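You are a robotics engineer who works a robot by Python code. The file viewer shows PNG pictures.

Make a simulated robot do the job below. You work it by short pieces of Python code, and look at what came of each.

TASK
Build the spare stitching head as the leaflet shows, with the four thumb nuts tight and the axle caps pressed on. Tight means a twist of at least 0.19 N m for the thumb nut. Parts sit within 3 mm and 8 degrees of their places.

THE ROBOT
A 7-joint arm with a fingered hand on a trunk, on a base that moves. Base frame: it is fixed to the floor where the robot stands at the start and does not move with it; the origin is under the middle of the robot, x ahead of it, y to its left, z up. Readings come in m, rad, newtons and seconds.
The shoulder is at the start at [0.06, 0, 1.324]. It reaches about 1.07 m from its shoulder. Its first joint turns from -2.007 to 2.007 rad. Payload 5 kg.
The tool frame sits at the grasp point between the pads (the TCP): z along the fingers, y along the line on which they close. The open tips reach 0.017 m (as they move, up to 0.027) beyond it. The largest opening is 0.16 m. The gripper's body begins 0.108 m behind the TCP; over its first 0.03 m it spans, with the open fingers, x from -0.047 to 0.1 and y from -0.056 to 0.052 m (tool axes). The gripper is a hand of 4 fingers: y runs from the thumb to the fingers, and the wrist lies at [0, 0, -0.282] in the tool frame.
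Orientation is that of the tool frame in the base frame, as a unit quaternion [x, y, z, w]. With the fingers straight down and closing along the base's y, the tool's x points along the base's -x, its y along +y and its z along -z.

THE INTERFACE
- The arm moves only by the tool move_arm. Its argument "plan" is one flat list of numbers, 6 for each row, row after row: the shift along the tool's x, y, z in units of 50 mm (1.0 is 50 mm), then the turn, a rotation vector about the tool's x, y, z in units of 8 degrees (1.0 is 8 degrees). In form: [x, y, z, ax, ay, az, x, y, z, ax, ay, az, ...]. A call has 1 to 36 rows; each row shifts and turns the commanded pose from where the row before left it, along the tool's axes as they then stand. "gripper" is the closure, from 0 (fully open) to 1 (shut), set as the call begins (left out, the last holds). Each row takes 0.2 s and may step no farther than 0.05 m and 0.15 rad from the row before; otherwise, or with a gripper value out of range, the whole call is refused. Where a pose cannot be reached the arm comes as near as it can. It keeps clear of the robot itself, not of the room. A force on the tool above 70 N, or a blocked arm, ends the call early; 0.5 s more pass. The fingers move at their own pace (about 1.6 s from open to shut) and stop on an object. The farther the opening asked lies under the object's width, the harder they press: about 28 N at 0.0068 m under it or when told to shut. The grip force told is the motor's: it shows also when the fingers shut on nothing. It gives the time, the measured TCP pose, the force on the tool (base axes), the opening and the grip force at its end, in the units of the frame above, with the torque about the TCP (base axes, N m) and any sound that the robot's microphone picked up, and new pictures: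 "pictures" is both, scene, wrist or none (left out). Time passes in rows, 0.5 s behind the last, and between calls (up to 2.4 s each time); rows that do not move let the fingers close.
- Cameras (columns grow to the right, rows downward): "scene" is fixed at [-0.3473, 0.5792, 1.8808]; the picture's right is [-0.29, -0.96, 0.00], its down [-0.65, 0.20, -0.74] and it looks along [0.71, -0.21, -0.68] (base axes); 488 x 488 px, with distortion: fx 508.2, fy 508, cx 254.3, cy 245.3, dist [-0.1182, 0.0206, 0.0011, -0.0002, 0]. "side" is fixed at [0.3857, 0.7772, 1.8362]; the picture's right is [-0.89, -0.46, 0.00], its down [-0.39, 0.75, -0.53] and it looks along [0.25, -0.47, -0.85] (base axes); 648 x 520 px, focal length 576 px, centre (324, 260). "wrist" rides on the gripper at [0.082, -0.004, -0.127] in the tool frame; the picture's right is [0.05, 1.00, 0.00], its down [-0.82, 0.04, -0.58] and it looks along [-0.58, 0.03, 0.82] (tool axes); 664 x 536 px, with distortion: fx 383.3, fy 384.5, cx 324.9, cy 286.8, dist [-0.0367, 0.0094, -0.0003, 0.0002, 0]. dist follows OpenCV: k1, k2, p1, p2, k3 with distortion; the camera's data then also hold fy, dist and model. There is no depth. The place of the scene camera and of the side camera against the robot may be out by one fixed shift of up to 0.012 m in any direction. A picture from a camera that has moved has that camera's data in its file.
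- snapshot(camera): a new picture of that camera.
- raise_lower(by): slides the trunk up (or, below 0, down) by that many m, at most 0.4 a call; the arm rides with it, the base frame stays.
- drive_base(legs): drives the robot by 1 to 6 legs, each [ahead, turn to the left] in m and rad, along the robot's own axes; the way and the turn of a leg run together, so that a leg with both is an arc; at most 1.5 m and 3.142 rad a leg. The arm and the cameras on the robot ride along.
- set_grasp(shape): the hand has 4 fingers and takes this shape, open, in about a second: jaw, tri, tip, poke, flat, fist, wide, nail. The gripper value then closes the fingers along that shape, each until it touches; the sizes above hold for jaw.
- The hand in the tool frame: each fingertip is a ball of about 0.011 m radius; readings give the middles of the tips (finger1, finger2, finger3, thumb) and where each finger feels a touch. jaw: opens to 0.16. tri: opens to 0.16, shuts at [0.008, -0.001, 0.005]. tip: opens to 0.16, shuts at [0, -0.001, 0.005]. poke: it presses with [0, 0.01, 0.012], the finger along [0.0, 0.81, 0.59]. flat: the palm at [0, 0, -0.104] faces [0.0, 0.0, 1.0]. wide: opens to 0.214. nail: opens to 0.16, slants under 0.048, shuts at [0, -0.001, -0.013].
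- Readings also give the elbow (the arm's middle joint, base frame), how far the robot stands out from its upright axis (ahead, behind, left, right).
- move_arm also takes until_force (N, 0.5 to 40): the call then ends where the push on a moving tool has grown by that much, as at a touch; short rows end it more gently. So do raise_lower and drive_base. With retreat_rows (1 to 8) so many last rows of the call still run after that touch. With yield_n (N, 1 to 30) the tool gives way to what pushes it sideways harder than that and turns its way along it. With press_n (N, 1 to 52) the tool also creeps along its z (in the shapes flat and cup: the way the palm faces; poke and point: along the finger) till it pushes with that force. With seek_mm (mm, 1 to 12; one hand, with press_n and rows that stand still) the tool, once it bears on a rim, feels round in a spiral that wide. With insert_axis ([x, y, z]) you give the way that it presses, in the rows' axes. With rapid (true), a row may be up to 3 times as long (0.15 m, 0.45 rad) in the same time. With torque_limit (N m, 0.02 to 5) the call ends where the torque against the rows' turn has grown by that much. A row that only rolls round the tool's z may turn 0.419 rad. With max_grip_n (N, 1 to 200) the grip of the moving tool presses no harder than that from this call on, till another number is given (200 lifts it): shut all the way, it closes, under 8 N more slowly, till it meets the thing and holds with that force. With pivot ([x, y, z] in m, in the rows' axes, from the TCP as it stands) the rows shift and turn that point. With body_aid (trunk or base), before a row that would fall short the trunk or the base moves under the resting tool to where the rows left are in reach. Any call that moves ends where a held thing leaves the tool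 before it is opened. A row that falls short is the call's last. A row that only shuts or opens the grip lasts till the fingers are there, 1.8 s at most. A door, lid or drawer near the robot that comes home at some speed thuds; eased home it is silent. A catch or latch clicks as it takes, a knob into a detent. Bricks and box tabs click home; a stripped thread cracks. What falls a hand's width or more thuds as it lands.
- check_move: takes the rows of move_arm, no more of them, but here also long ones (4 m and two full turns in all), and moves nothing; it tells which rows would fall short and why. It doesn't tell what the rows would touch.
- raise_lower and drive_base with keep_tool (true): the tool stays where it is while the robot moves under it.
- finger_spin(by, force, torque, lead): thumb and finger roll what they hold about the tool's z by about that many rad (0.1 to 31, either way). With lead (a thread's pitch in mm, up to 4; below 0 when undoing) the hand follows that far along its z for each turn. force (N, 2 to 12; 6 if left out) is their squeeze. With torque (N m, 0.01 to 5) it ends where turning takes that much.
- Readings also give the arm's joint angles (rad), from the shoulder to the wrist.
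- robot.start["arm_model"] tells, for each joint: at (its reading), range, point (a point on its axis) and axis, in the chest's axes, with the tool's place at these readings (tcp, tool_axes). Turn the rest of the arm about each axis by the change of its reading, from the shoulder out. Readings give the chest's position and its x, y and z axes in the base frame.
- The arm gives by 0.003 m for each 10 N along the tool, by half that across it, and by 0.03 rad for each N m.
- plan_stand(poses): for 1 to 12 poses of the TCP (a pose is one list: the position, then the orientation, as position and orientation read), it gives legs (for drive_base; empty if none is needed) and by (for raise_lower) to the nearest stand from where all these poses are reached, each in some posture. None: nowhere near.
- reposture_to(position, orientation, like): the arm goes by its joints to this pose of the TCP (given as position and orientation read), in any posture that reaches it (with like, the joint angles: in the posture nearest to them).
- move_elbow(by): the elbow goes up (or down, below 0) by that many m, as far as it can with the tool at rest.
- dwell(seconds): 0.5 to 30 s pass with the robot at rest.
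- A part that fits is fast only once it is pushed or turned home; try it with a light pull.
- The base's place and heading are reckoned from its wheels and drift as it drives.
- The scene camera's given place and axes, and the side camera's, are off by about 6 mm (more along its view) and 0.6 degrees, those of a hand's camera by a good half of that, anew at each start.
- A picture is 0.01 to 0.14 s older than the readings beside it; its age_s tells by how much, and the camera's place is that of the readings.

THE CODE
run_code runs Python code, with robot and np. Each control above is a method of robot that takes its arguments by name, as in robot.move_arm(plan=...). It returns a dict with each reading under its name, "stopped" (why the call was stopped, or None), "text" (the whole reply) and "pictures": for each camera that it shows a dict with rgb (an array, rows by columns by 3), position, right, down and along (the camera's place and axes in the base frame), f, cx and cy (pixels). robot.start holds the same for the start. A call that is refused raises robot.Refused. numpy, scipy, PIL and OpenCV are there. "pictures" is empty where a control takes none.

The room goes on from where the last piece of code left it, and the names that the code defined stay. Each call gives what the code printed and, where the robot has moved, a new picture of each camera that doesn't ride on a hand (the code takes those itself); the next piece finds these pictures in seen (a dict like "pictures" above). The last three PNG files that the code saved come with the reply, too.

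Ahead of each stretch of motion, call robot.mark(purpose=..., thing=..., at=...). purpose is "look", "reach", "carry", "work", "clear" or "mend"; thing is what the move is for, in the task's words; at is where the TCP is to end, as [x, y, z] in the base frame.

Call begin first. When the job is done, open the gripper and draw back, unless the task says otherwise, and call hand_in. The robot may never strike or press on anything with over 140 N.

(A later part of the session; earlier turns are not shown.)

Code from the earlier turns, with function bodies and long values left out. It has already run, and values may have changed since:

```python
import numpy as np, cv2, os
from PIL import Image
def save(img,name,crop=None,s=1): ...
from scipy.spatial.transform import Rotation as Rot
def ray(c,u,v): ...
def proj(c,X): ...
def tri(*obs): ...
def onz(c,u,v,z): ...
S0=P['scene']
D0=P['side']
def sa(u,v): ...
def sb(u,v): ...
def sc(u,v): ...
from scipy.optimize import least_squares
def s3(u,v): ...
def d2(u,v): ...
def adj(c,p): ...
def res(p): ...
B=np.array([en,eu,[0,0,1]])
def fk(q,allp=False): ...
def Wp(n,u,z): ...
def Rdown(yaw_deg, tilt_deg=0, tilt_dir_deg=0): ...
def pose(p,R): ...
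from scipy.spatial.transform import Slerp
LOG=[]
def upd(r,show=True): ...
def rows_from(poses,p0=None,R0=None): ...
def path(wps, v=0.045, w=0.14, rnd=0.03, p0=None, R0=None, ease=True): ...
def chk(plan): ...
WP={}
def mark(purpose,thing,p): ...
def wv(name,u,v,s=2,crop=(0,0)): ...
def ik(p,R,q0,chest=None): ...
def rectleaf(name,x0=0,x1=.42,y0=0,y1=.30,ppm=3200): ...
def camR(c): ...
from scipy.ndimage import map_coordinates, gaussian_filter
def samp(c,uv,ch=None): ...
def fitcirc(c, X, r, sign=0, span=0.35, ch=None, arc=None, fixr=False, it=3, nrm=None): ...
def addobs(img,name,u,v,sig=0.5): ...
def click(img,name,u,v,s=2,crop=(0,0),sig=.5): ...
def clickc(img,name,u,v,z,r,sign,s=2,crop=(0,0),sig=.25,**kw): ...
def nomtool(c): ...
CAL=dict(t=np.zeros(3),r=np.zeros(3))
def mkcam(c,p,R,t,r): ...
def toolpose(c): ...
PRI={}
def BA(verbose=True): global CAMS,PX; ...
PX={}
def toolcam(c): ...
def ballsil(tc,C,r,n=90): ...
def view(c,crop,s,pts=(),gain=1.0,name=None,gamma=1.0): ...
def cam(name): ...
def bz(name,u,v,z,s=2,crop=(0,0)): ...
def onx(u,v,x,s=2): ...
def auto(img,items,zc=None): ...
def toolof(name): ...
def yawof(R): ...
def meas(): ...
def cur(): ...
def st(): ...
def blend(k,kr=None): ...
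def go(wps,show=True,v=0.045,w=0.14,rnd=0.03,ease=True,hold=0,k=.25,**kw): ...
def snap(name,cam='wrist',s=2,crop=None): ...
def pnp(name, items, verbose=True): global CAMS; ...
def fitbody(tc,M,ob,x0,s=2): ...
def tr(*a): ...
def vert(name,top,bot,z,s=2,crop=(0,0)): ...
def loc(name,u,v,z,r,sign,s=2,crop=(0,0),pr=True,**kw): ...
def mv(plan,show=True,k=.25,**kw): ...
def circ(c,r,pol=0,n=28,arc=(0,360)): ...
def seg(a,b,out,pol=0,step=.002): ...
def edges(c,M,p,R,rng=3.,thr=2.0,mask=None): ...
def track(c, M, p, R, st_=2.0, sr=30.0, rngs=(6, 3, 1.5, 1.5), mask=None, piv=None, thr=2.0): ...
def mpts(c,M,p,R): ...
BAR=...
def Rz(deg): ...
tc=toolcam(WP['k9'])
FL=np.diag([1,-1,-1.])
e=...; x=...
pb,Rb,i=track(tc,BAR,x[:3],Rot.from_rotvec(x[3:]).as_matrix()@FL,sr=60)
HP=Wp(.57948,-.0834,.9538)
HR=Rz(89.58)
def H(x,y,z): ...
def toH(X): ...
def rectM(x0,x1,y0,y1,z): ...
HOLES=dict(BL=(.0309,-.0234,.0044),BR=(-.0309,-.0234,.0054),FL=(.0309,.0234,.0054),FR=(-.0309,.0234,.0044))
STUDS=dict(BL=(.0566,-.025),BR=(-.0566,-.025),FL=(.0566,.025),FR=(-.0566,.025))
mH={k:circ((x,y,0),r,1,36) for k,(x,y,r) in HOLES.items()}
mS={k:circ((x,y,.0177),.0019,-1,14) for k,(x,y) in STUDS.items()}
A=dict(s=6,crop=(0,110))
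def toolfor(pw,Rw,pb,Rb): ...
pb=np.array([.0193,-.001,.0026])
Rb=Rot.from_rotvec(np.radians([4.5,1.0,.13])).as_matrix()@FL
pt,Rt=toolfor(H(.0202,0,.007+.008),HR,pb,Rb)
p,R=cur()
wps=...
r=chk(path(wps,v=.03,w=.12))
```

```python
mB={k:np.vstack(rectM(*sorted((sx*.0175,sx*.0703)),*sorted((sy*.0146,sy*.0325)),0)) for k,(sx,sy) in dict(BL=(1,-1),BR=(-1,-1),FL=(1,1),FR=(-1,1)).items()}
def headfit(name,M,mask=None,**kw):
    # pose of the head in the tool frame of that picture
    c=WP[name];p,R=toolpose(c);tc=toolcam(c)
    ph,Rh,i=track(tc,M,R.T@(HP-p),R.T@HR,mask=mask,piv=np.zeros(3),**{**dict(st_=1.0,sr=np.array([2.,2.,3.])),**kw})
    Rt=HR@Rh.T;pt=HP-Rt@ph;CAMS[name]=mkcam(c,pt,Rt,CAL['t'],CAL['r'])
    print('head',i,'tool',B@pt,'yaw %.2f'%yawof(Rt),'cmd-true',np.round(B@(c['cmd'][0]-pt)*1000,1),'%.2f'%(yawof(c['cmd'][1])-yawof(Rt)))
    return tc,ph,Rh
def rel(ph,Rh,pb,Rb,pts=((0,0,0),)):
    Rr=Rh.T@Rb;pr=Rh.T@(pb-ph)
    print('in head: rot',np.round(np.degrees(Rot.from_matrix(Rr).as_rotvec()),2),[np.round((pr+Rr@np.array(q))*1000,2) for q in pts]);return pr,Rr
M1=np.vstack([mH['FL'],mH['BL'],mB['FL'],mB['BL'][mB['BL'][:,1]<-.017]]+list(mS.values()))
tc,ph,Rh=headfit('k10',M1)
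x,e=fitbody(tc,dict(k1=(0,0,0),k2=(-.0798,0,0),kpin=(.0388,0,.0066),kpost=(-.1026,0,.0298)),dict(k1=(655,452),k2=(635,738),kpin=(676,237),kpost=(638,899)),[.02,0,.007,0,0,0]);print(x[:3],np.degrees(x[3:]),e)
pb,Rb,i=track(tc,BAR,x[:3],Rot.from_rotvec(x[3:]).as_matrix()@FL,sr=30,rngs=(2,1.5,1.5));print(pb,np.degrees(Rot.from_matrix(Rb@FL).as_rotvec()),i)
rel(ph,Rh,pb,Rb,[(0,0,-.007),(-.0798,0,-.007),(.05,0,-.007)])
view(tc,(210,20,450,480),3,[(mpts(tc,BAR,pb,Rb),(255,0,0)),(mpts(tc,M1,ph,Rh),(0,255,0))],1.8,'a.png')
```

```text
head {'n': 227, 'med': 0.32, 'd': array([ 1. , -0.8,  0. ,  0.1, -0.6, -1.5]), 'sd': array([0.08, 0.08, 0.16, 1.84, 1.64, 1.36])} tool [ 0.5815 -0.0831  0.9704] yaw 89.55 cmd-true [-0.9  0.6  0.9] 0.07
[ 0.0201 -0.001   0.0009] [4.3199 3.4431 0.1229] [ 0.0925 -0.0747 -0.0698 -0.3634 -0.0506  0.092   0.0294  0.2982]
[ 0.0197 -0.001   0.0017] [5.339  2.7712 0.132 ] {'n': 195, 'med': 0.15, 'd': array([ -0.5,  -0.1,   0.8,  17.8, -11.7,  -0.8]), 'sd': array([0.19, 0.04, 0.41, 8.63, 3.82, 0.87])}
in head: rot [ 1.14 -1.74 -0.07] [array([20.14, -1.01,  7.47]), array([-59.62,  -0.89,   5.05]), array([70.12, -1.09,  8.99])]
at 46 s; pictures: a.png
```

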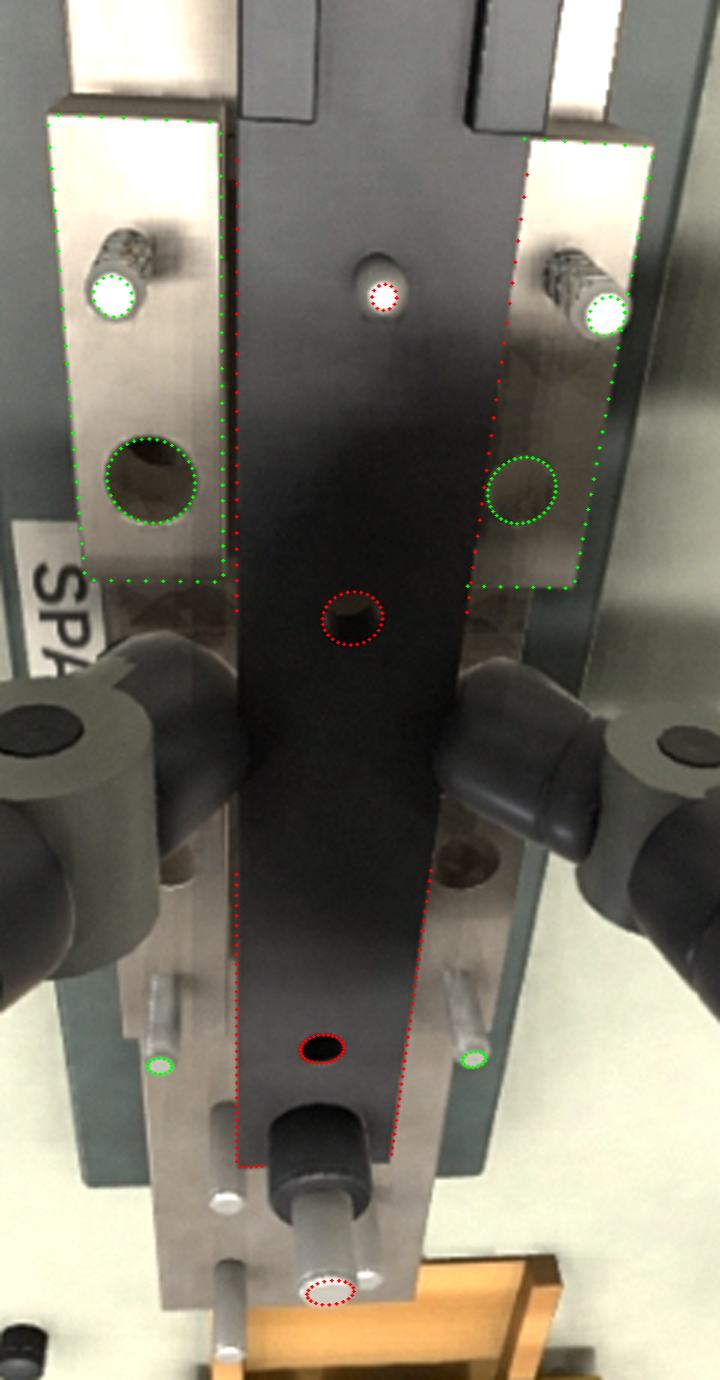

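```python
def place_target(ph,Rh,pb,Rb,pw,Rw,name):
    # commanded pose that brings body (pb,Rb in tool) to (pw,Rw in head), as a step from the present command
    pt=ph+Rh@pw;Rt=Rh@Rw           # wanted body pose in the present tool frame
    dR=Rt@Rb.T;dp=pt-dR@pb
    p,R=cur();return p+R@dp,R@dR
Rb2=Rot.from_rotvec(np.radians([4.7,3.4,.13])).as_matrix()@FL;pb2=np.array([.0198,-.001,.0013])
p1,R1=place_target(ph,Rh,pb2,Rb2,np.array([.0202,0.0001,.007+.003]),np.eye(3),'k10')
print(B@(p1-cur()[0]))
r=go([(p1,R1)],v=.003,w=.03)
r=go([(p1-[0,0,.0095],R1)],v=.002,ease=False,until_force=3)
snap('k11')
```

```text
[-0.0013  0.0002 -0.0041]
t 46.9 nuz [ 0.58   -0.0827  0.9671] yaw 89.30 cmd-meas [-0.6  0.5  0.2] 0.34 zax [ 0.088  -0.0645] F [ 0.6 -0.1 -4.1] T [ 0.03 -0.04 -0.02] gap 0.0233 grip 11.8 stopped: None
   tips [0.0002, 0.0205, 0.0056] [-0.0006, -0.0254, 0.0047] q [0.408, 0.585, -0.183, 2.381, 0.639, 0.12, -1.002] {'touch': [None, [0.0001, 0.0133, 0.0047], None, [0.0001, -0.0155, 0.006]]}
t 48.4 nuz [ 0.58   -0.0828  0.9561] yaw 89.30 cmd-meas [-0.7  0.5  1.7] 0.34 zax [ 0.0862 -0.0656] F [-0.5  0.1 -3.2] T [-0.03 -0.01 -0.02] gap 0.0233 grip 12.2 stopped: None
   tips [0.0002, 0.0205, 0.0056] [-0.0006, -0.0254, 0.0047] q [0.442, 0.609, -0.148, 2.374, 0.649, 0.091, -1.002] {'touch': [None, [-0.0009, 0.0134, 0.0058], None, [-0.0004, -0.0149, 0.0048]]}
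at 48 s; pictures: scene, side, k11.png
```

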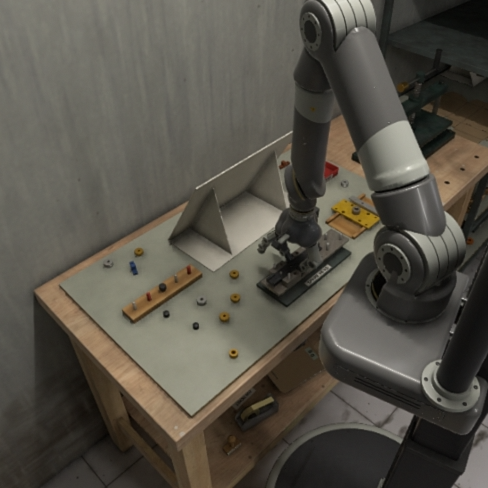

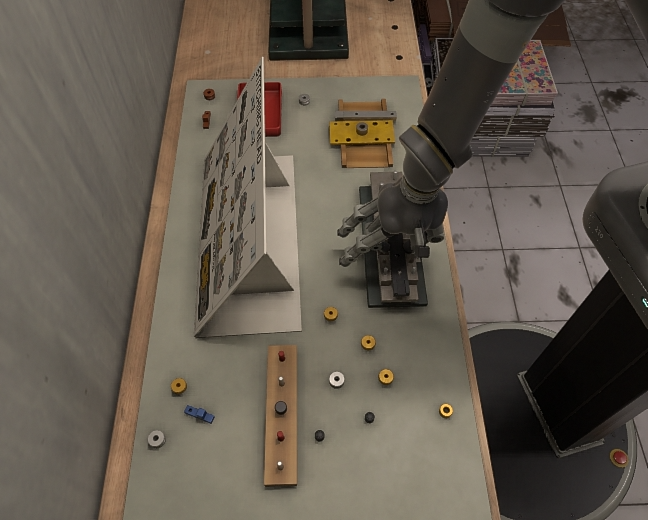

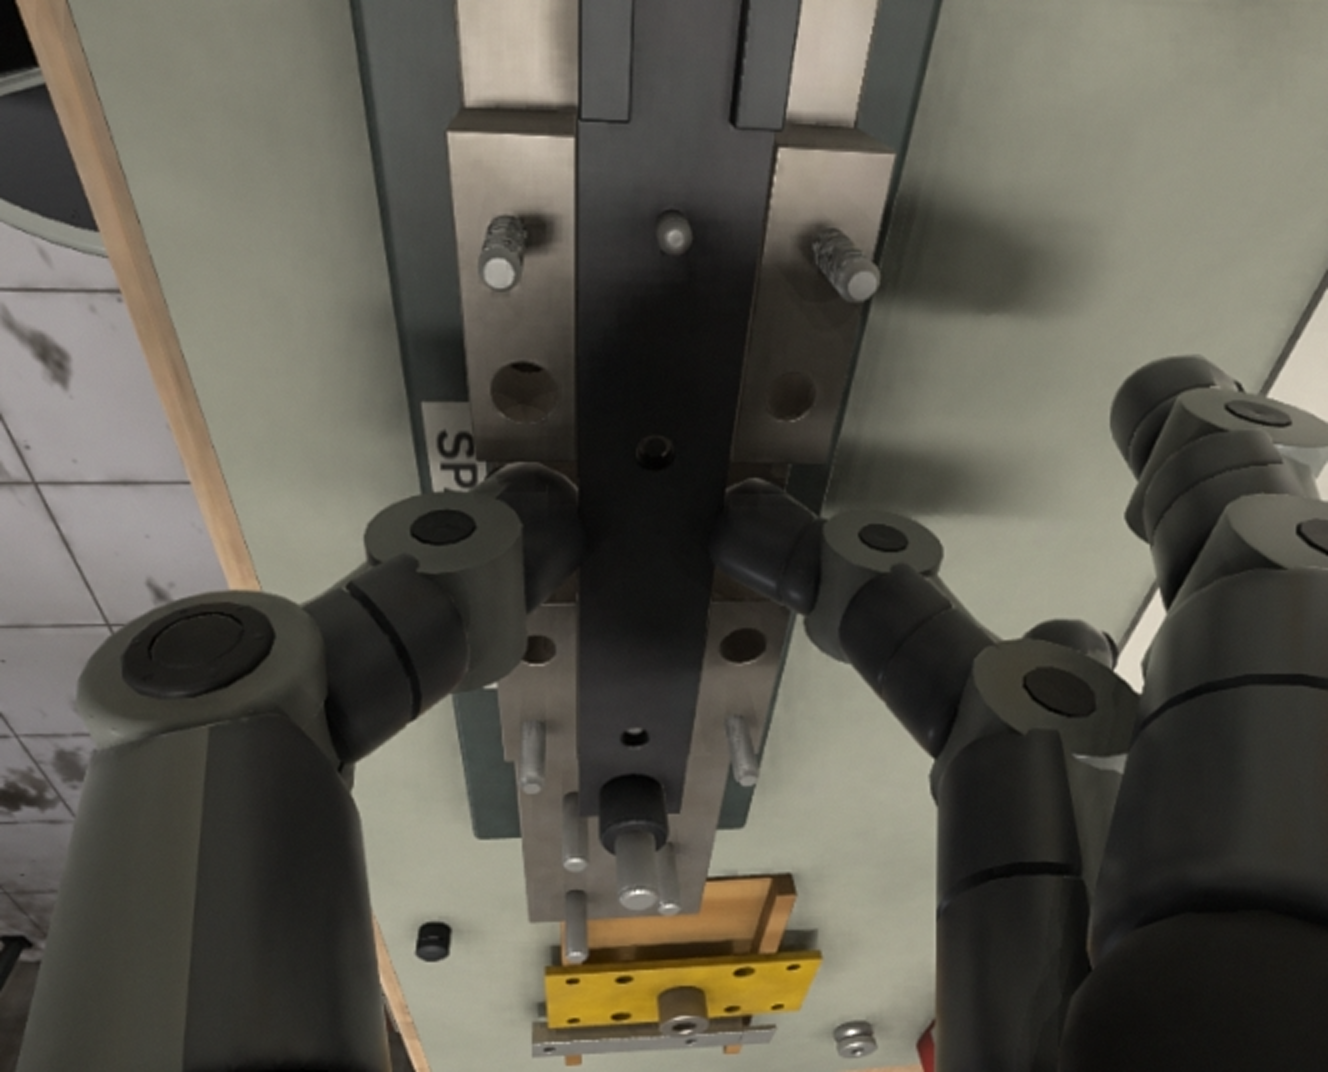

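```python
mark('clear','black bar',cur()[0]+[0,0,.06])
r=mv([0]*6*2,gripper=.795)
p,R=cur()
r=go([(p+[0,0,.03],R),(Wp(.585,-.06,1.02),Rdown(95))],v=.025)
snap('k12')
```

```text
t 49.9 nuz [ 0.58   -0.0827  0.9561] yaw 89.29 cmd-meas [-0.4  0.3  1.3] 0.26 zax [ 0.0872 -0.0673] F [ 0.6  0.2 -0.6] T [0.01 0.02 0.02] gap 0.0318 grip 0.0 stopped: None
   tips [-0.0007, 0.0271, 0.0059] [0.0006, -0.029, 0.0035] q [0.443, 0.609, -0.148, 2.374, 0.649, 0.089, -1.002] {'mean force': [0.14, -0.13, -0.77]}
t 51.2 nuz [ 0.5854 -0.0587  1.0186] yaw 95.37 cmd-meas [-0.4 -1.3  1.4] -0.37 zax [ 0.0022 -0.0034] F [ 0.   0.1 -0.9] T [-0.    0.01 -0.02] gap 0.0321 grip 0.1 stopped: None
   tips [-0.0007, 0.0271, 0.0059] [0.0006, -0.029, 0.0035] q [0.143, 0.494, -0.438, 2.327, 0.405, 0.471, -0.991]
at 51 s; pictures: scene, side, k12.png
```

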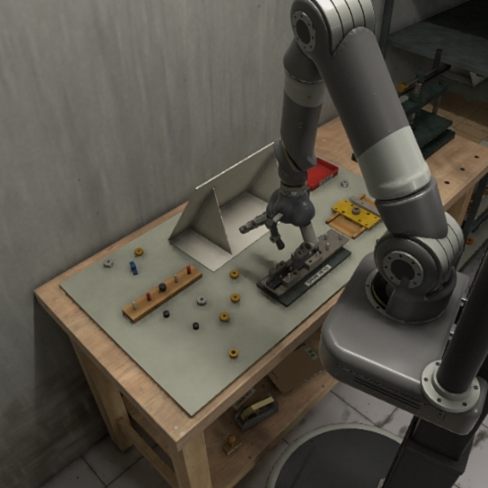

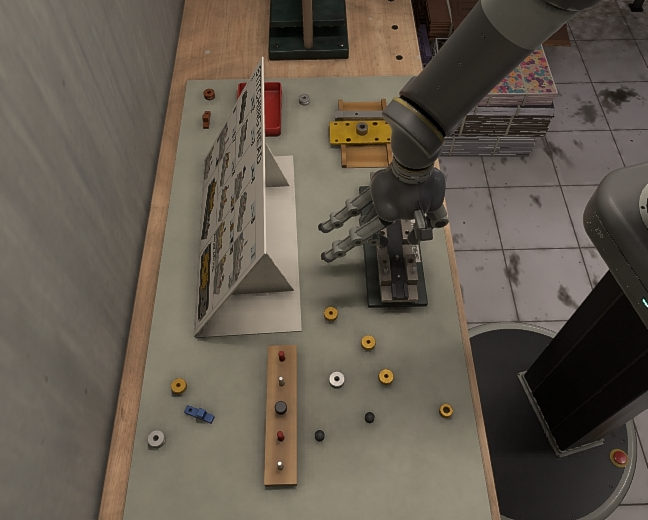

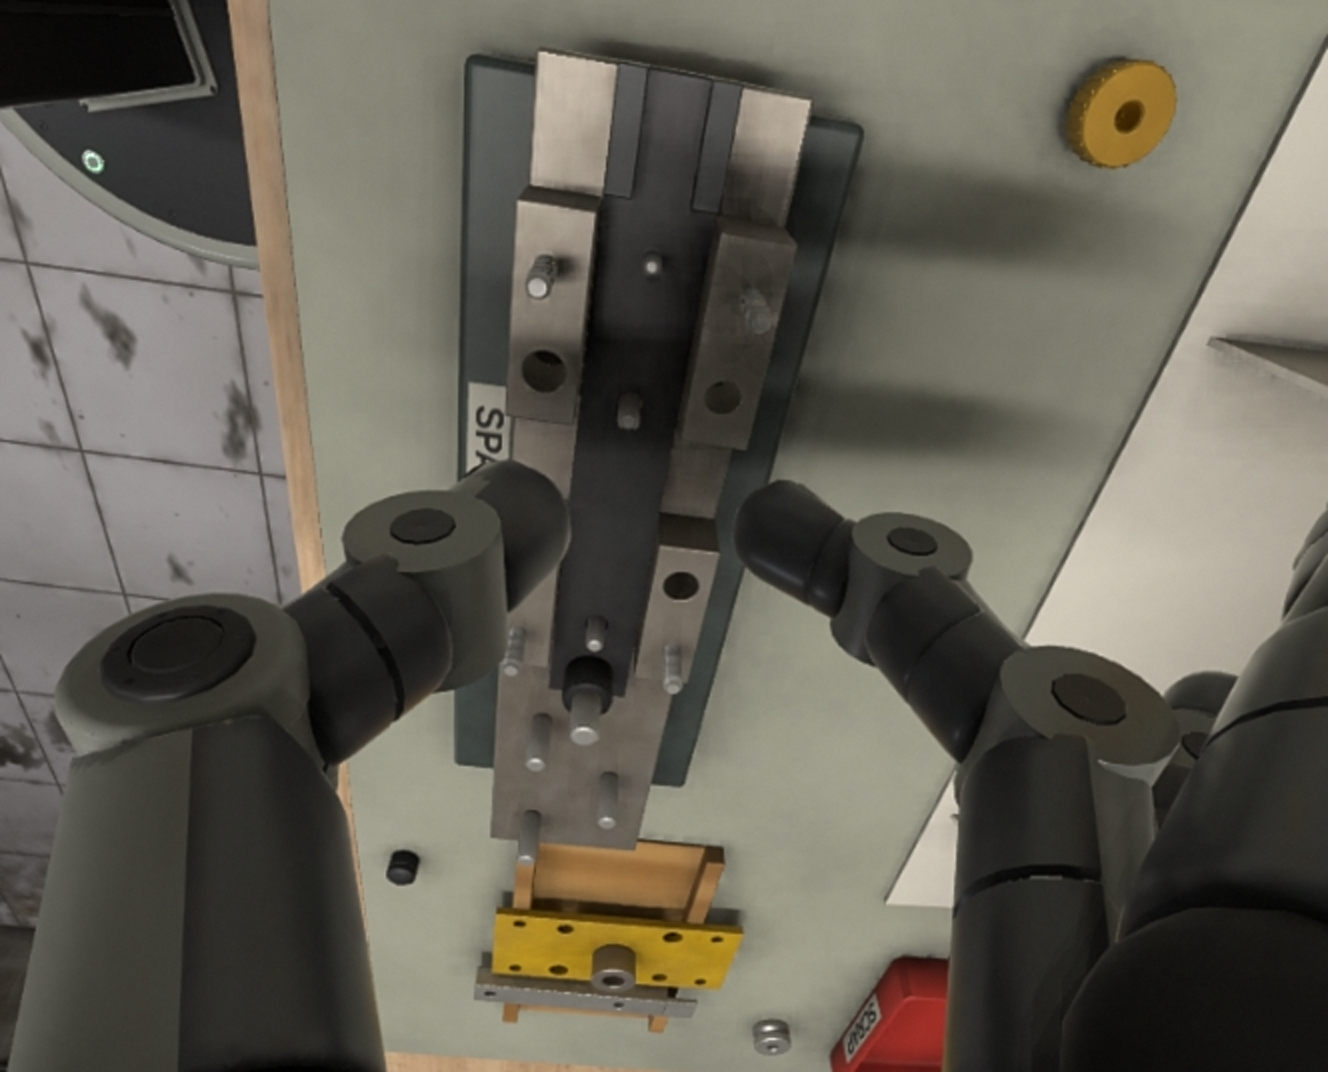

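```python
M2=np.vstack([mH['FL'],mH['BL'],mH['BR'],mB['FL'],mB['BL'],mS['FL'],mS['BR']])
tc,ph,Rh=headfit('k12',M2)
c=cam('k12')
print('post',toH(tri((c,*wv('k12',583,736)[1:]),(adj({**seen['side'],**{k:CAMS['D0'][k] for k in('position','right','down','along')}},np.zeros(6)),*proj(CAMS['D0'],H(-.0824,0,.0178))))[0]), proj(c,H(-.0824,0,.0178))*2+.5,proj(c,H(.059,0,-.0054))*2+.5)
print('kpin',toH(loc('k12',652,267,H(0,0,-.0054)[2],.0013,-1)))
print('fork',[np.round(toH(B.T@bz('k12',u,v,HP[2]-.012+.005))*1000,1) for u,v in[(618,64),(647,69),(631,197),(605,194),(714,81),(742,85),(694,208),(717,212)]])
view(WP['k12'],(250,15,420,160),6,gain=1.5,name='a.png')
view(WP['l1'],(40,20,140,135),10,gain=2,name='b.png')
im1=view(WP['w1'],(335,305,395,355),12,gain=2);im2=view(D0,(175,395,225,432),14,gain=1.4);im3=view(S0,(120,255,150,282),14,gain=1.8)
def montage(ims,name):
    h=max(i.shape[0] for i in ims);Image.fromarray(np.hstack([np.pad(i,((0,h-i.shape[0]),(0,0),(0,0))) for i in ims])).save(name);print([i.shape[1] for i in ims])
montage([im1,im2],'c.png')
```

```text
head {'n': 271, 'med': 0.26, 'd': array([ 0.4, -0.8, -0. ,  0.4,  0.2, -0.5]), 'sd': array([0.15, 0.14, 0.3 , 1.93, 1.83, 1.48])} tool [ 0.5852 -0.0591  1.0184] yaw 95.43 cmd-true [-0.1 -0.5  1.3] -0.34
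post [-0.0831  0.0001  0.0169] [583.4424 736.6388] [651.0063 267.051 ]
k12 [ 0.58   -0.0243  0.9484] d 2.36 err 0.05 moved 0.3px
kpin [ 0.0591 -0.0001 -0.0054]
fork [array([99.1, 13.5, -7. ]), array([99.2,  7.2, -7. ]), array([73.5,  7. , -7. ]), array([73.2, 13.1, -7. ]), array([99.3, -7.5, -7. ]), array([ 99.5, -13.7,  -7. ]), array([73.4, -8. , -7. ]), array([ 73.4, -13.5,  -7. ])]
[720, 700]
at 51 s; pictures: a.png, b.png, c.png
```

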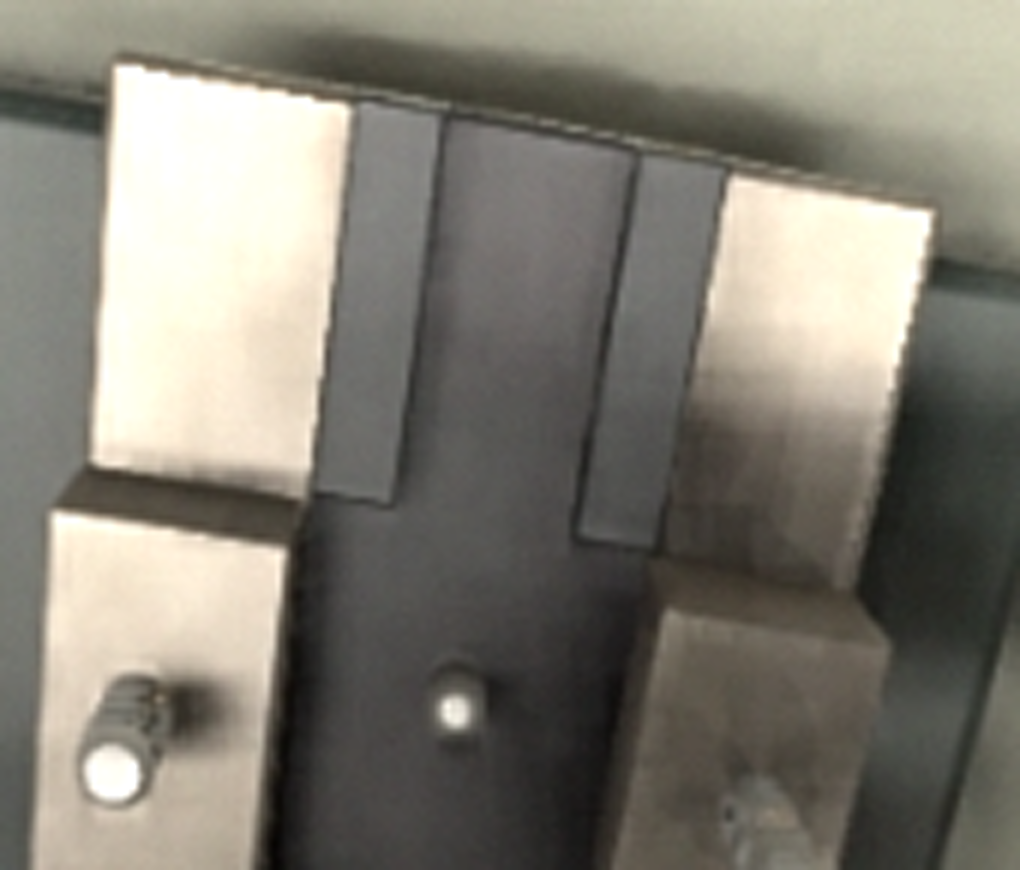

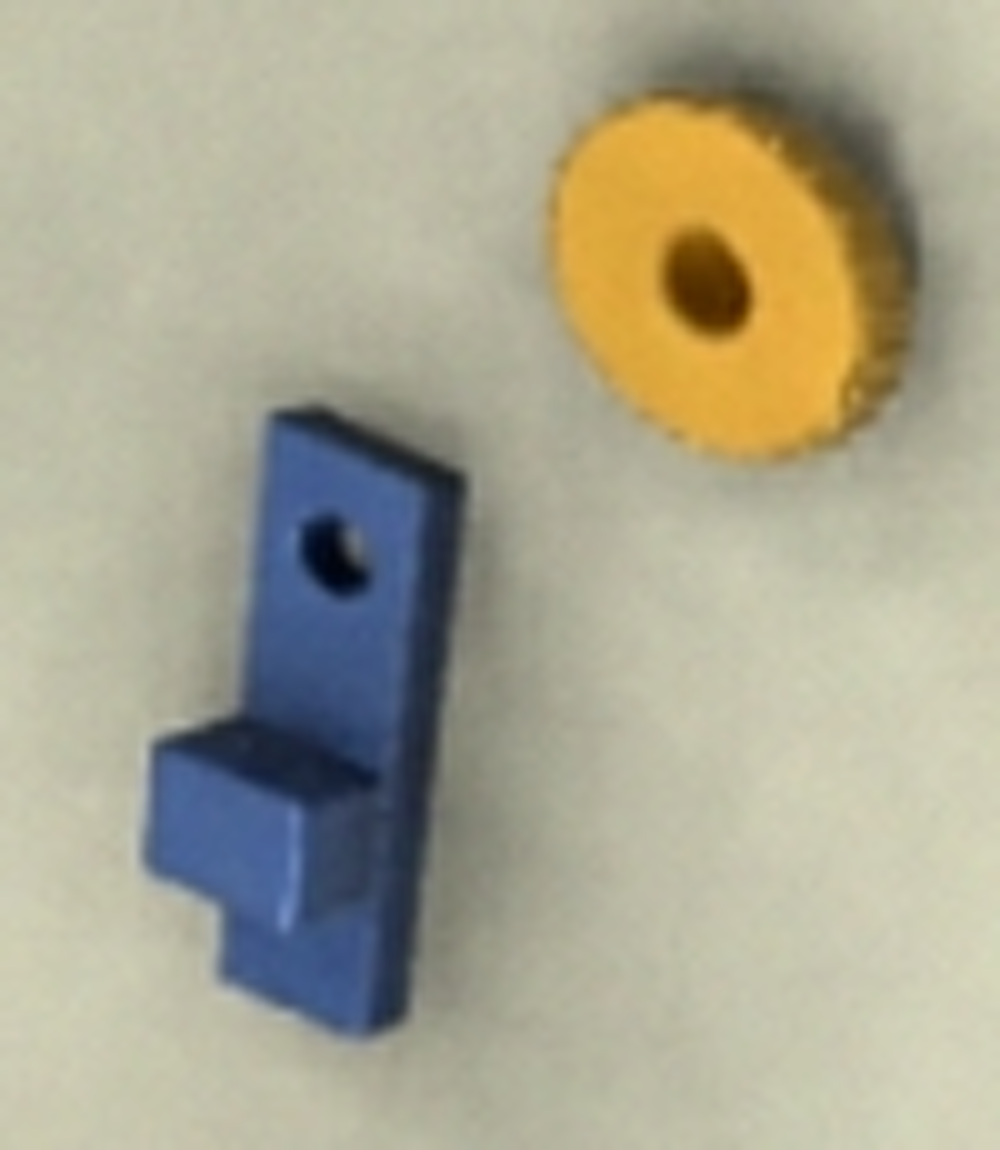

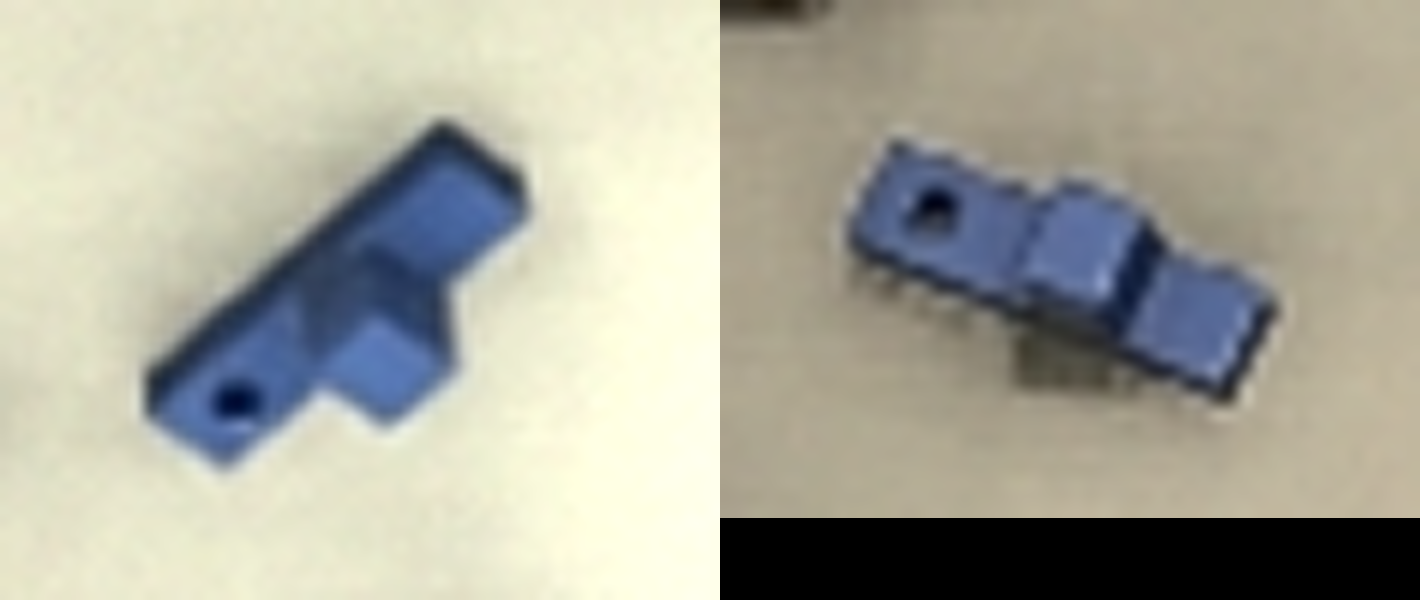

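```python
def ob(name,u,v,s,crop): return (cam(name),crop[0]+(u+.5)/s-.5,crop[1]+(v+.5)/s-.5)
L1=lambda u,v:ob('l1',u,v,10,(40,20));W1_=lambda u,v:ob('w1',u,v,12,(335,305));DD=lambda u,v:ob('D0',u-720,v,14,(175,395))
bp={}
for k,o in dict(hole=[L1(337,555),W1_(235,399),DD(933,207)],cA=[L1(274,415),W1_(225,470),DD(850,228)],cB=[L1(428,487),W1_(152,415),DD(897,143)],cC=[L1(220,975),W1_(530,208),DD(1215,375)],cD=[L1(360,1037),W1_(450,152),DD(1262,290)],
   lA=[L1(153,745),W1_(388,428)],lB=[L1(298,808),W1_(315,375)],lC=[L1(143,862),W1_(460,366)],lD=[L1(285,928),W1_(385,312)]).items():
    X,e=tri(*o);bp[k]=X;print(k,B@X,e)
d=B@((bp['cC']+bp['cD']-bp['cA']-bp['cB'])/2);print('axis yaw',np.degrees(np.arctan2(d[1],d[0])),np.linalg.norm(d),np.linalg.norm(bp['cA']-bp['cB']),np.linalg.norm(bp['cC']-bp['cD']))
lug=(bp['lA']+bp['lB']+bp['lC']+bp['lD'])/4;print('lug',B@lug,np.linalg.norm((lug-bp['hole'])[:2]),np.linalg.norm(bp['lA']-bp['lB']),np.linalg.norm(bp['lA']-bp['lC']))
view(WP['w1'],(295,185,515,300),6,gain=1.6,name='a.png');view(WP['l1'],(0,200,220,270),6,gain=1.9,name='b.png');view(S0,(115,258,210,328),12,gain=1.6,name='c.png')
```

```text
hole [0.9424 0.1912 0.8993] [0.2, 0.3, 0.3]
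cA [0.9525 0.1934 0.8995] [0.4, 0.3, 0.5]
cB [0.9478 0.1829 0.8983] [0.3, 0.5, 0.2]
cC [0.9074 0.2127 0.8988] [0.5, 1.0, 0.9]
cD [0.9028 0.202  0.898 ] [0.3, 0.6, 0.6]
lA [0.9294 0.2036 0.9131] [0.1, 0.1]
lB [0.9248 0.1933 0.9124] [0.1, 0.1]
lC [0.9198 0.2085 0.9116] [0.1, 0.1]
lD [0.9148 0.1979 0.9115] [0.1, 0.1]
axis yaw 156.93704743563995 0.04896816053858388 0.011591752165092858 0.011649823839438281
lug [0.9222 0.2008 0.9122] 0.02240591535809229 0.011286681820024147 0.0108823325663908
at 51 s; pictures: a.png, b.png, c.png
```

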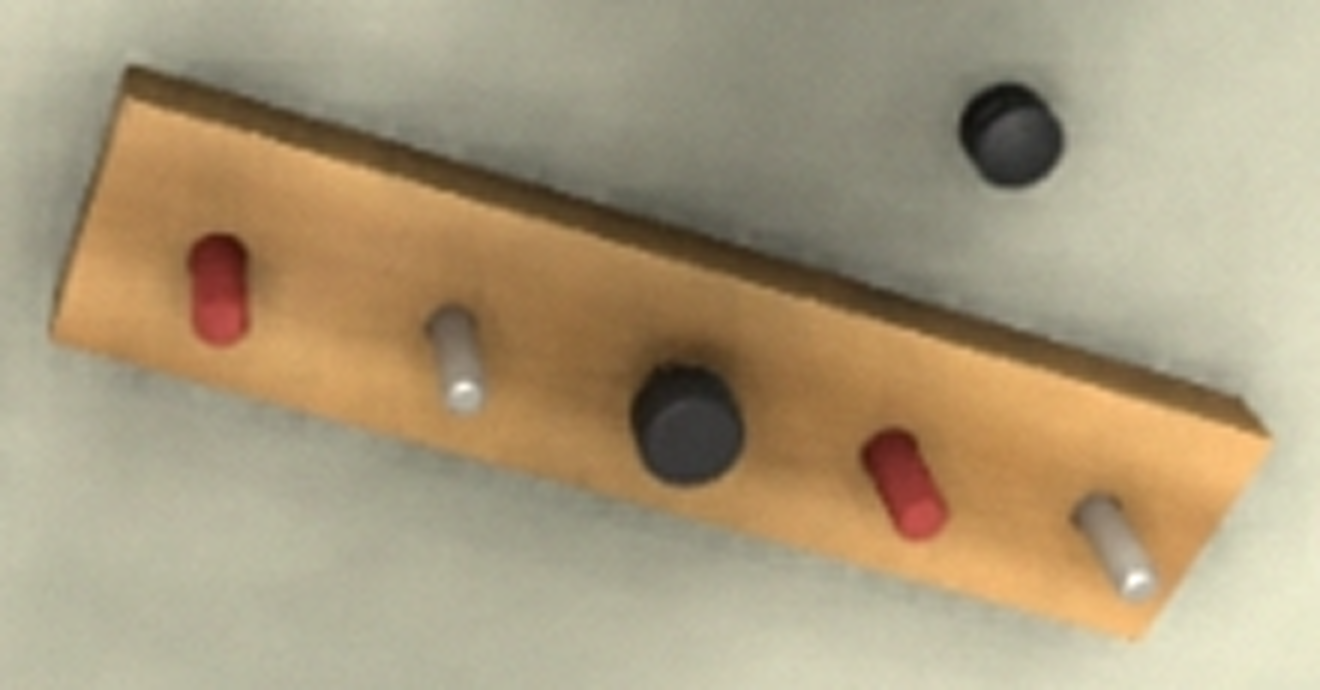

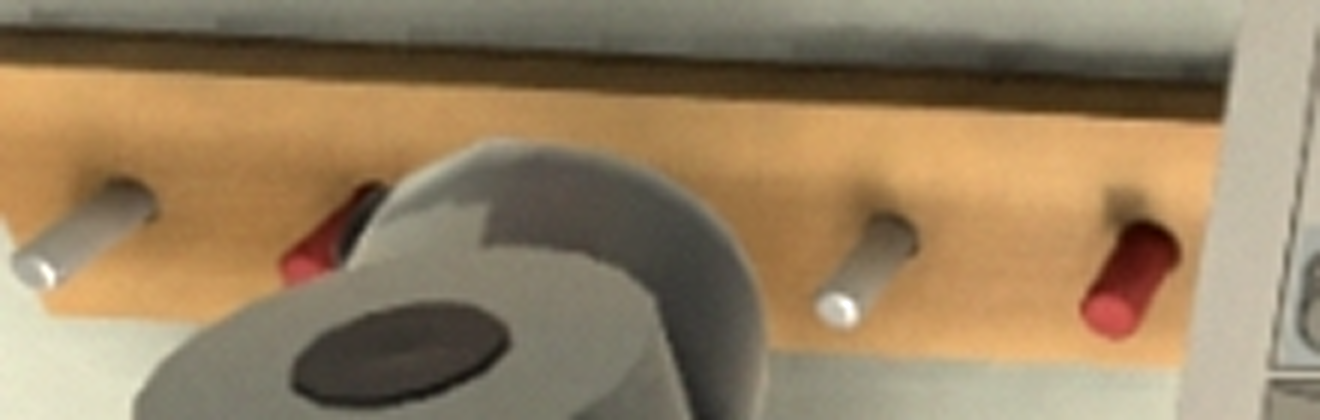

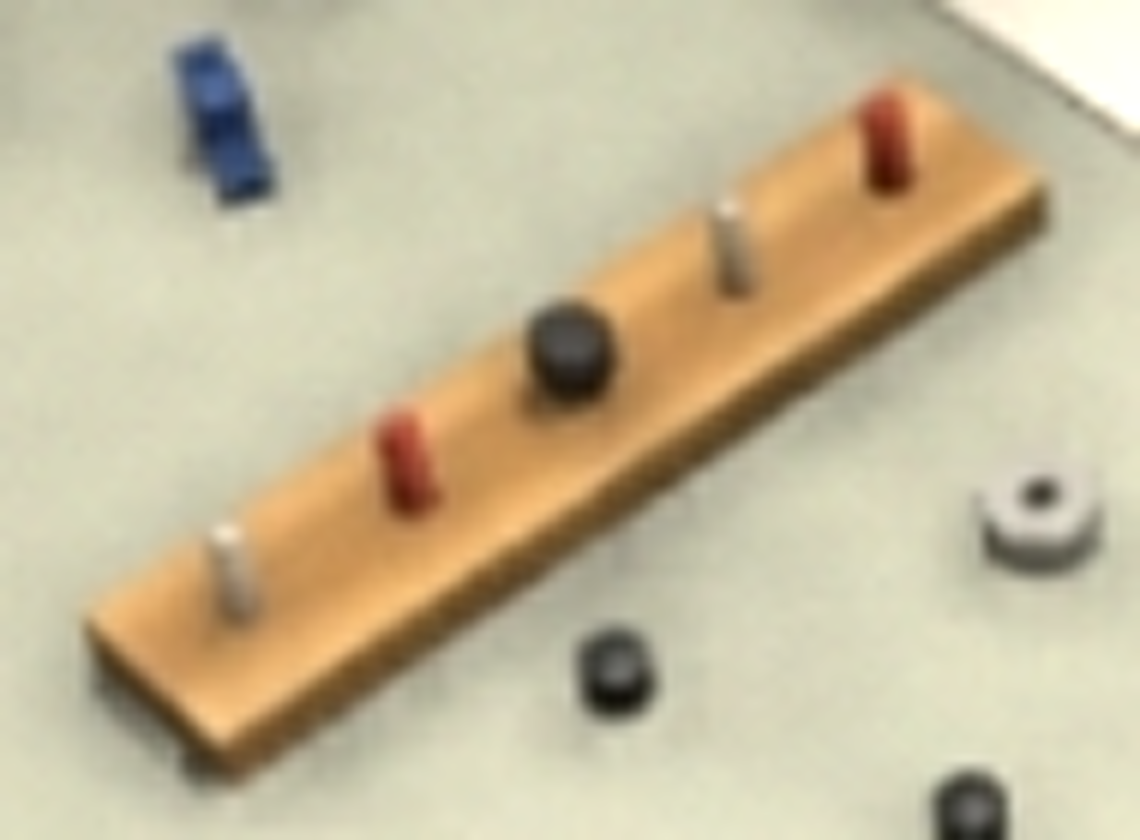

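```python
Wa=lambda u,v:ob('w1',u,v,6,(295,185));La=lambda u,v:ob('l1',u,v,6,(0,200));Sa=lambda u,v:ob('S0',u,v,12,(115,258))
PIN={}
for k,o in dict(pA=[Wa(222,325),La(1107,316),Sa(882,103)],pB=[Wa(465,397),La(837,308),Sa(728,207)],pC=[Wa(922,521),La(299,268),Sa(397,422)],pD=[Wa(1138,581),La(35,272),Sa(225,532)],knob=[Wa(692,440),Sa(570,333),(cam('D0'),*d2(562,813)[1:])],cap3=[Wa(1020,146),Sa(617,655),(cam('D0'),*d2(639,868)[1:])],
  bk1=[Wa(125,96),Sa(1045,183)],bk2=[Wa(1272,436),Sa(230,745)]).items():
    X,e=tri(*o);PIN[k]=X;print(k,B@X,e)
lg=B@lug
def run(wps,purpose,thing,at=None,name=None,**kw):
    pk={k:kw[k] for k in('v','w','rnd') if k in kw}
    plan=path(wps,**pk);r=robot.check_move(plan=plan[:216])
    if 'fall short' in r['text']: print('NOT RUN:',r['text']);raise RuntimeError('short')
    mark(purpose,thing,wps[-1][0] if at is None else at);r=go(wps,**kw)
    if name: snap(name)
    return r
r=run([(Wp(.63,.14,1.02),Rdown(128)),(Wp(.82,.2,1.01),Rdown(155)),(Wp(lg[0]-.001,lg[1]+.0005,.945),Rdown(157))],'reach','blue part',Wp(lg[0],lg[1],.913),'b1',gripper=.85,rnd=.06)
```

```text
pA [0.7908 0.1099 0.9327] [0.5, 0.3, 0.5]
pB [0.7908 0.1548 0.9333] [0.1, 0.2, 0.3]
pC [0.7927 0.2449 0.9317] [1.1, 0.9, 0.8]
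pD [0.7916 0.2894 0.9335] [1.0, 0.1, 0.9]
knob [0.7905 0.1995 0.9269] [0.3, 0.4, 0.3]
cap3 [0.7294 0.2397 0.904 ] [0.3, 0.1, 0.3]
bk1 [0.766  0.0852 0.9072] [0.3, 0.3]
bk2 [0.766  0.3134 0.9078] [0.4, 0.4]
t 54.3 nuz [0.9214 0.2022 0.9442] yaw 156.92 cmd-meas [-0.2 -0.9  0.8] 0.08 zax [-0.0045 -0.    ] F [ 0.1  0.  -0.4] T [ 0.04 -0.02  0.04] gap 0.0242 grip 0.0 stopped: None
   tips [0.0005, 0.0228, 0.0058] [-0.0007, -0.0242, 0.0045] q [-0.052, 1.208, -0.187, 1.002, -0.086, 1.115, -1.368]
at 54 s; pictures: scene, side, b1.png
```

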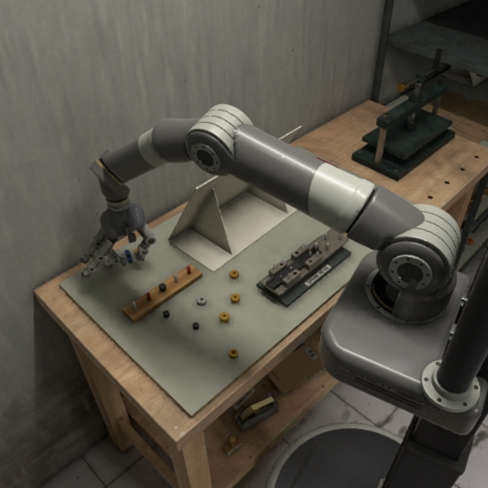

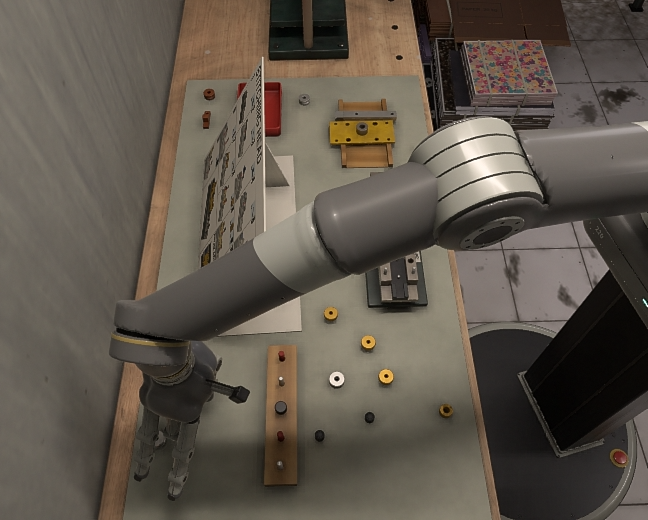

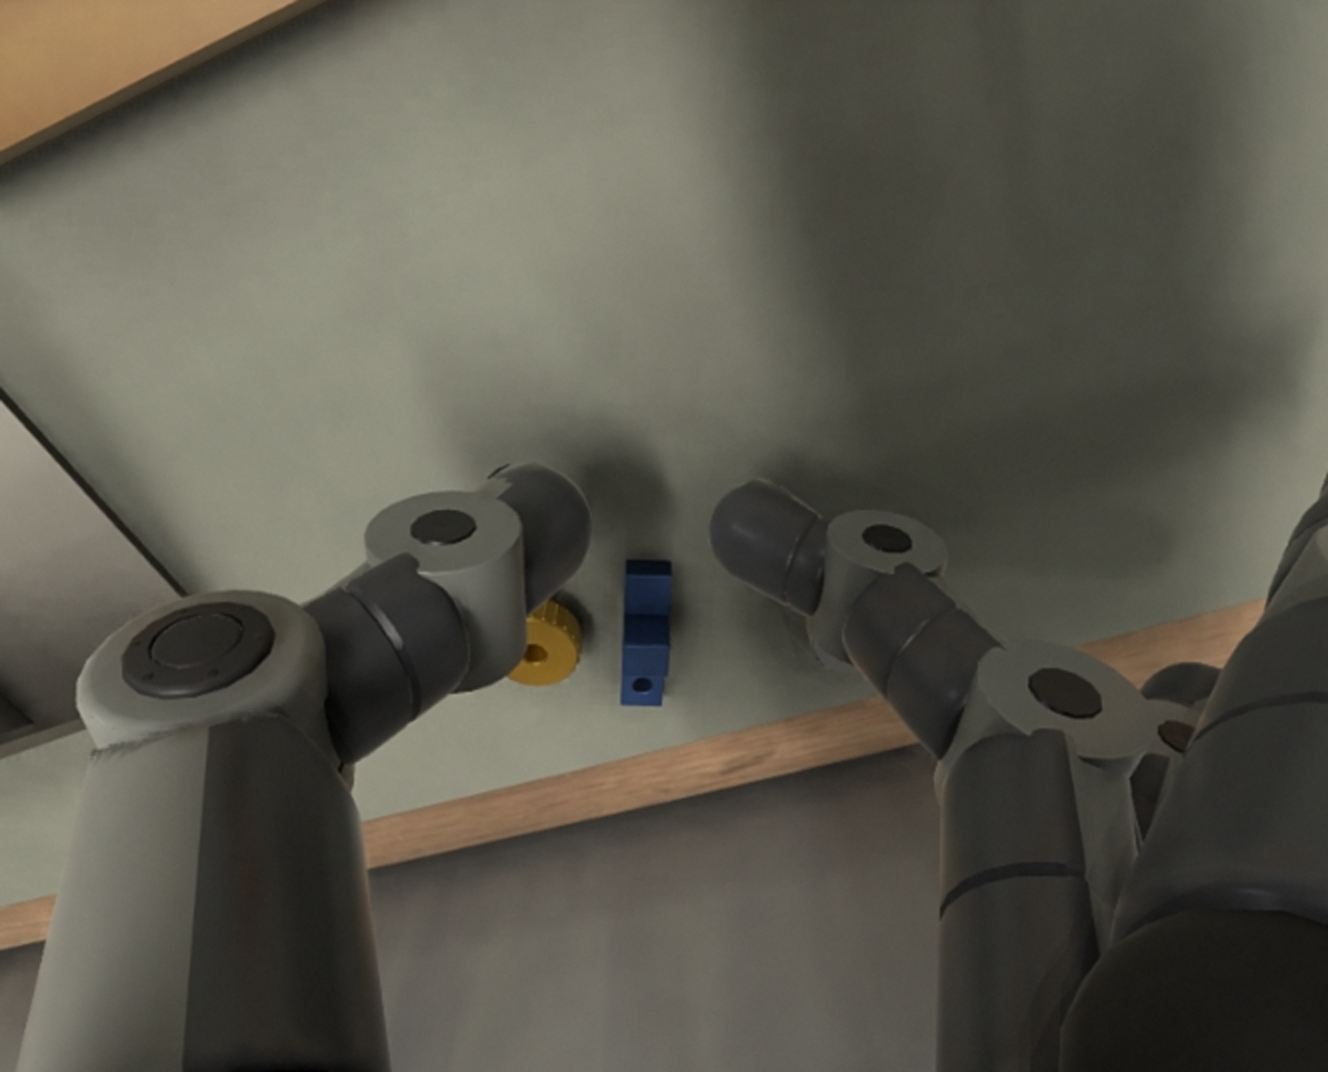

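```python
# blue part: origin at hole on its base's top face, x toward the nose
def blueM(w=.006,x0=-.009,x1=.0405,l0=.0168,l1=.028,h=.0135,t=.0065):
    return np.vstack([circ((0,0,0),.0028,1,16),seg((x0,-w,0),(x0,w,0),(-1,0,0),1,.001),seg((x0,w,0),(.002,w,0),(0,1,0),1,.001),seg((x0,-w,0),(.002,-w,0),(0,-1,0),1,.001),
      seg((l1+.001,w,0),(x1,w,0),(0,1,0),1,.001),seg((l1+.001,-w,0),(x1,-w,0),(0,-1,0),1,.001),seg((x1,-w,0),(x1,w,0),(1,0,0),-1,.001),seg((x1,-w,-t),(x1,w,-t),(1,0,0),1,.001),
      seg((l0,w,h),(l1,w,h),(0,1,0),1,.001),seg((l0,-w,h),(l1,-w,h),(0,-1,0),1,.001),seg((l1,-w,h),(l1,w,h),(1,0,0),-1,.001),seg((l1,-w,0),(l1,w,0),(1,0,0),1,.001)])
BLUE=blueM()
p,R,i=track(cam('b1'),BLUE,np.r_[bp['hole'][:2],.8987],Rz(157),st_=np.array([2,2,.4]),sr=np.array([1,1,50.]),rngs=(4,2,1.5));print(B@p,yawof(R),i)
bluep,blueR=p,R
view(cam('b1'),(295,268,355,365),11,[(mpts(cam('b1'),BLUE,p,R),(255,0,0))],2.2,'a.png')
```

```text
[0.9424 0.1906 0.8987] 157.14438959988124 {'n': 37, 'med': 0.27, 'd': array([ 0.3, -0.5,  0. ,  0. , -0. ,  2.5]), 'sd': array([ 0.75,  0.42,  0.4 ,  1.  ,  1.  , 23.68])}
at 54 s; pictures: a.png
```

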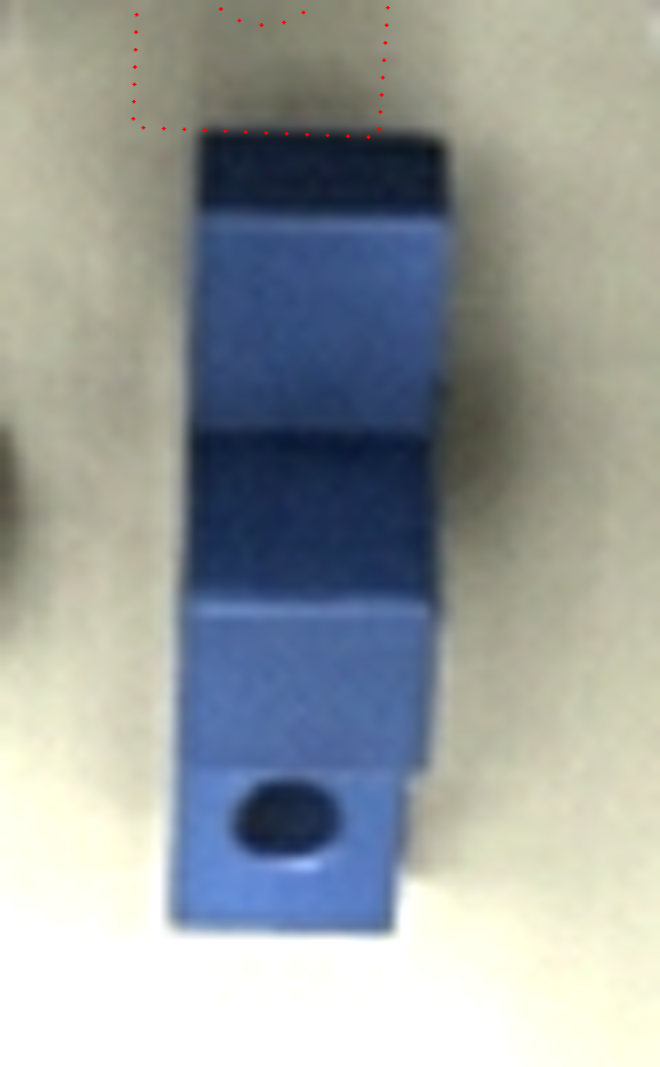

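```python
print(LOG[-1])
s_=robot.snapshot(camera='scene')['pictures']['scene']
montage([view(S0,(90,225,190,300),7,gain=1.5),view(s_,(90,225,190,300),7,gain=1.5)],'a.png')
snap('b1b',s=0);view(WP['b1b'],(230,200,420,380),6,gain=1.8,name='b.png')
X=loc('b1',642,685,.8987,.0028,1)
p,R,i=track(cam('b1'),BLUE,X,Rz(157),st_=np.array([2,2,.4]),sr=np.array([1,1,50.]),rngs=(4,2,1.5));print(B@p,yawof(R),i)
bluep,blueR=p,R
view(cam('b1'),(295,268,355,365),11,[(mpts(cam('b1'),BLUE,p,R),(255,0,0))],2.2,'c.png')
loc('b1',535,654,.907,.0036,1)
```

```text
clock: 54.3
position: [0.7024, 0.6297, 0.9442]
orientation: [-0.056, 0.998, -0.001, -0.002]
ft_force: [0.1, 0.1, -0.4]
ft_torque: [0.05, 0.0, 0.04]
finger_gap: 0.0242
gripper_force: 0.0
shape: tip
fingertips: [[0.0297, 0.1252, -0.0145], [0.0005, 0.0228, 0.0058], [-0.0303, 0.1183, -0.01], [-0.0007, -0.0242, 0.0045]]
joint angles: [-0.052, 1.208, -0.187, 1.002, -0.086, 1.115, -1.368]
elbow: [0.4297, 0.4238, 1.4249]
joints allow a turn about the tool's z of: [4.887, -1.92]
trunk travel left (down, up): [-0.932, 0.058]
robot x, y, heading: [0.1211, 0.1145, 0.758]
stands out: [0.887, 0.302, 0.345, 0.345]
chest position: [0.1203, 0.1146, 1.3234]
chest axes: [[0.7257, 0.688, 0.0001], [-0.688, 0.7257, -0.0001], [-0.0001, 0.0, 1.0]]
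[700, 700]
b1 [0.994  0.1728 0.8987] d 5.88 err 0.06 moved 0.3px
[0.9938 0.1728 0.8988] 157.7792714912991 {'n': 131, 'med': 0.43, 'd': array([-0.2, -0.2,  0.1,  0. ,  0. , 13.6]), 'sd': array([0.34, 0.22, 0.37, 1.  , 0.99, 8.6 ])}
b1 [0.9651 0.1514 0.907 ] d 6.60 err 0.15 moved 0.8px
at 54 s; pictures: a.png, b.png, c.png
```

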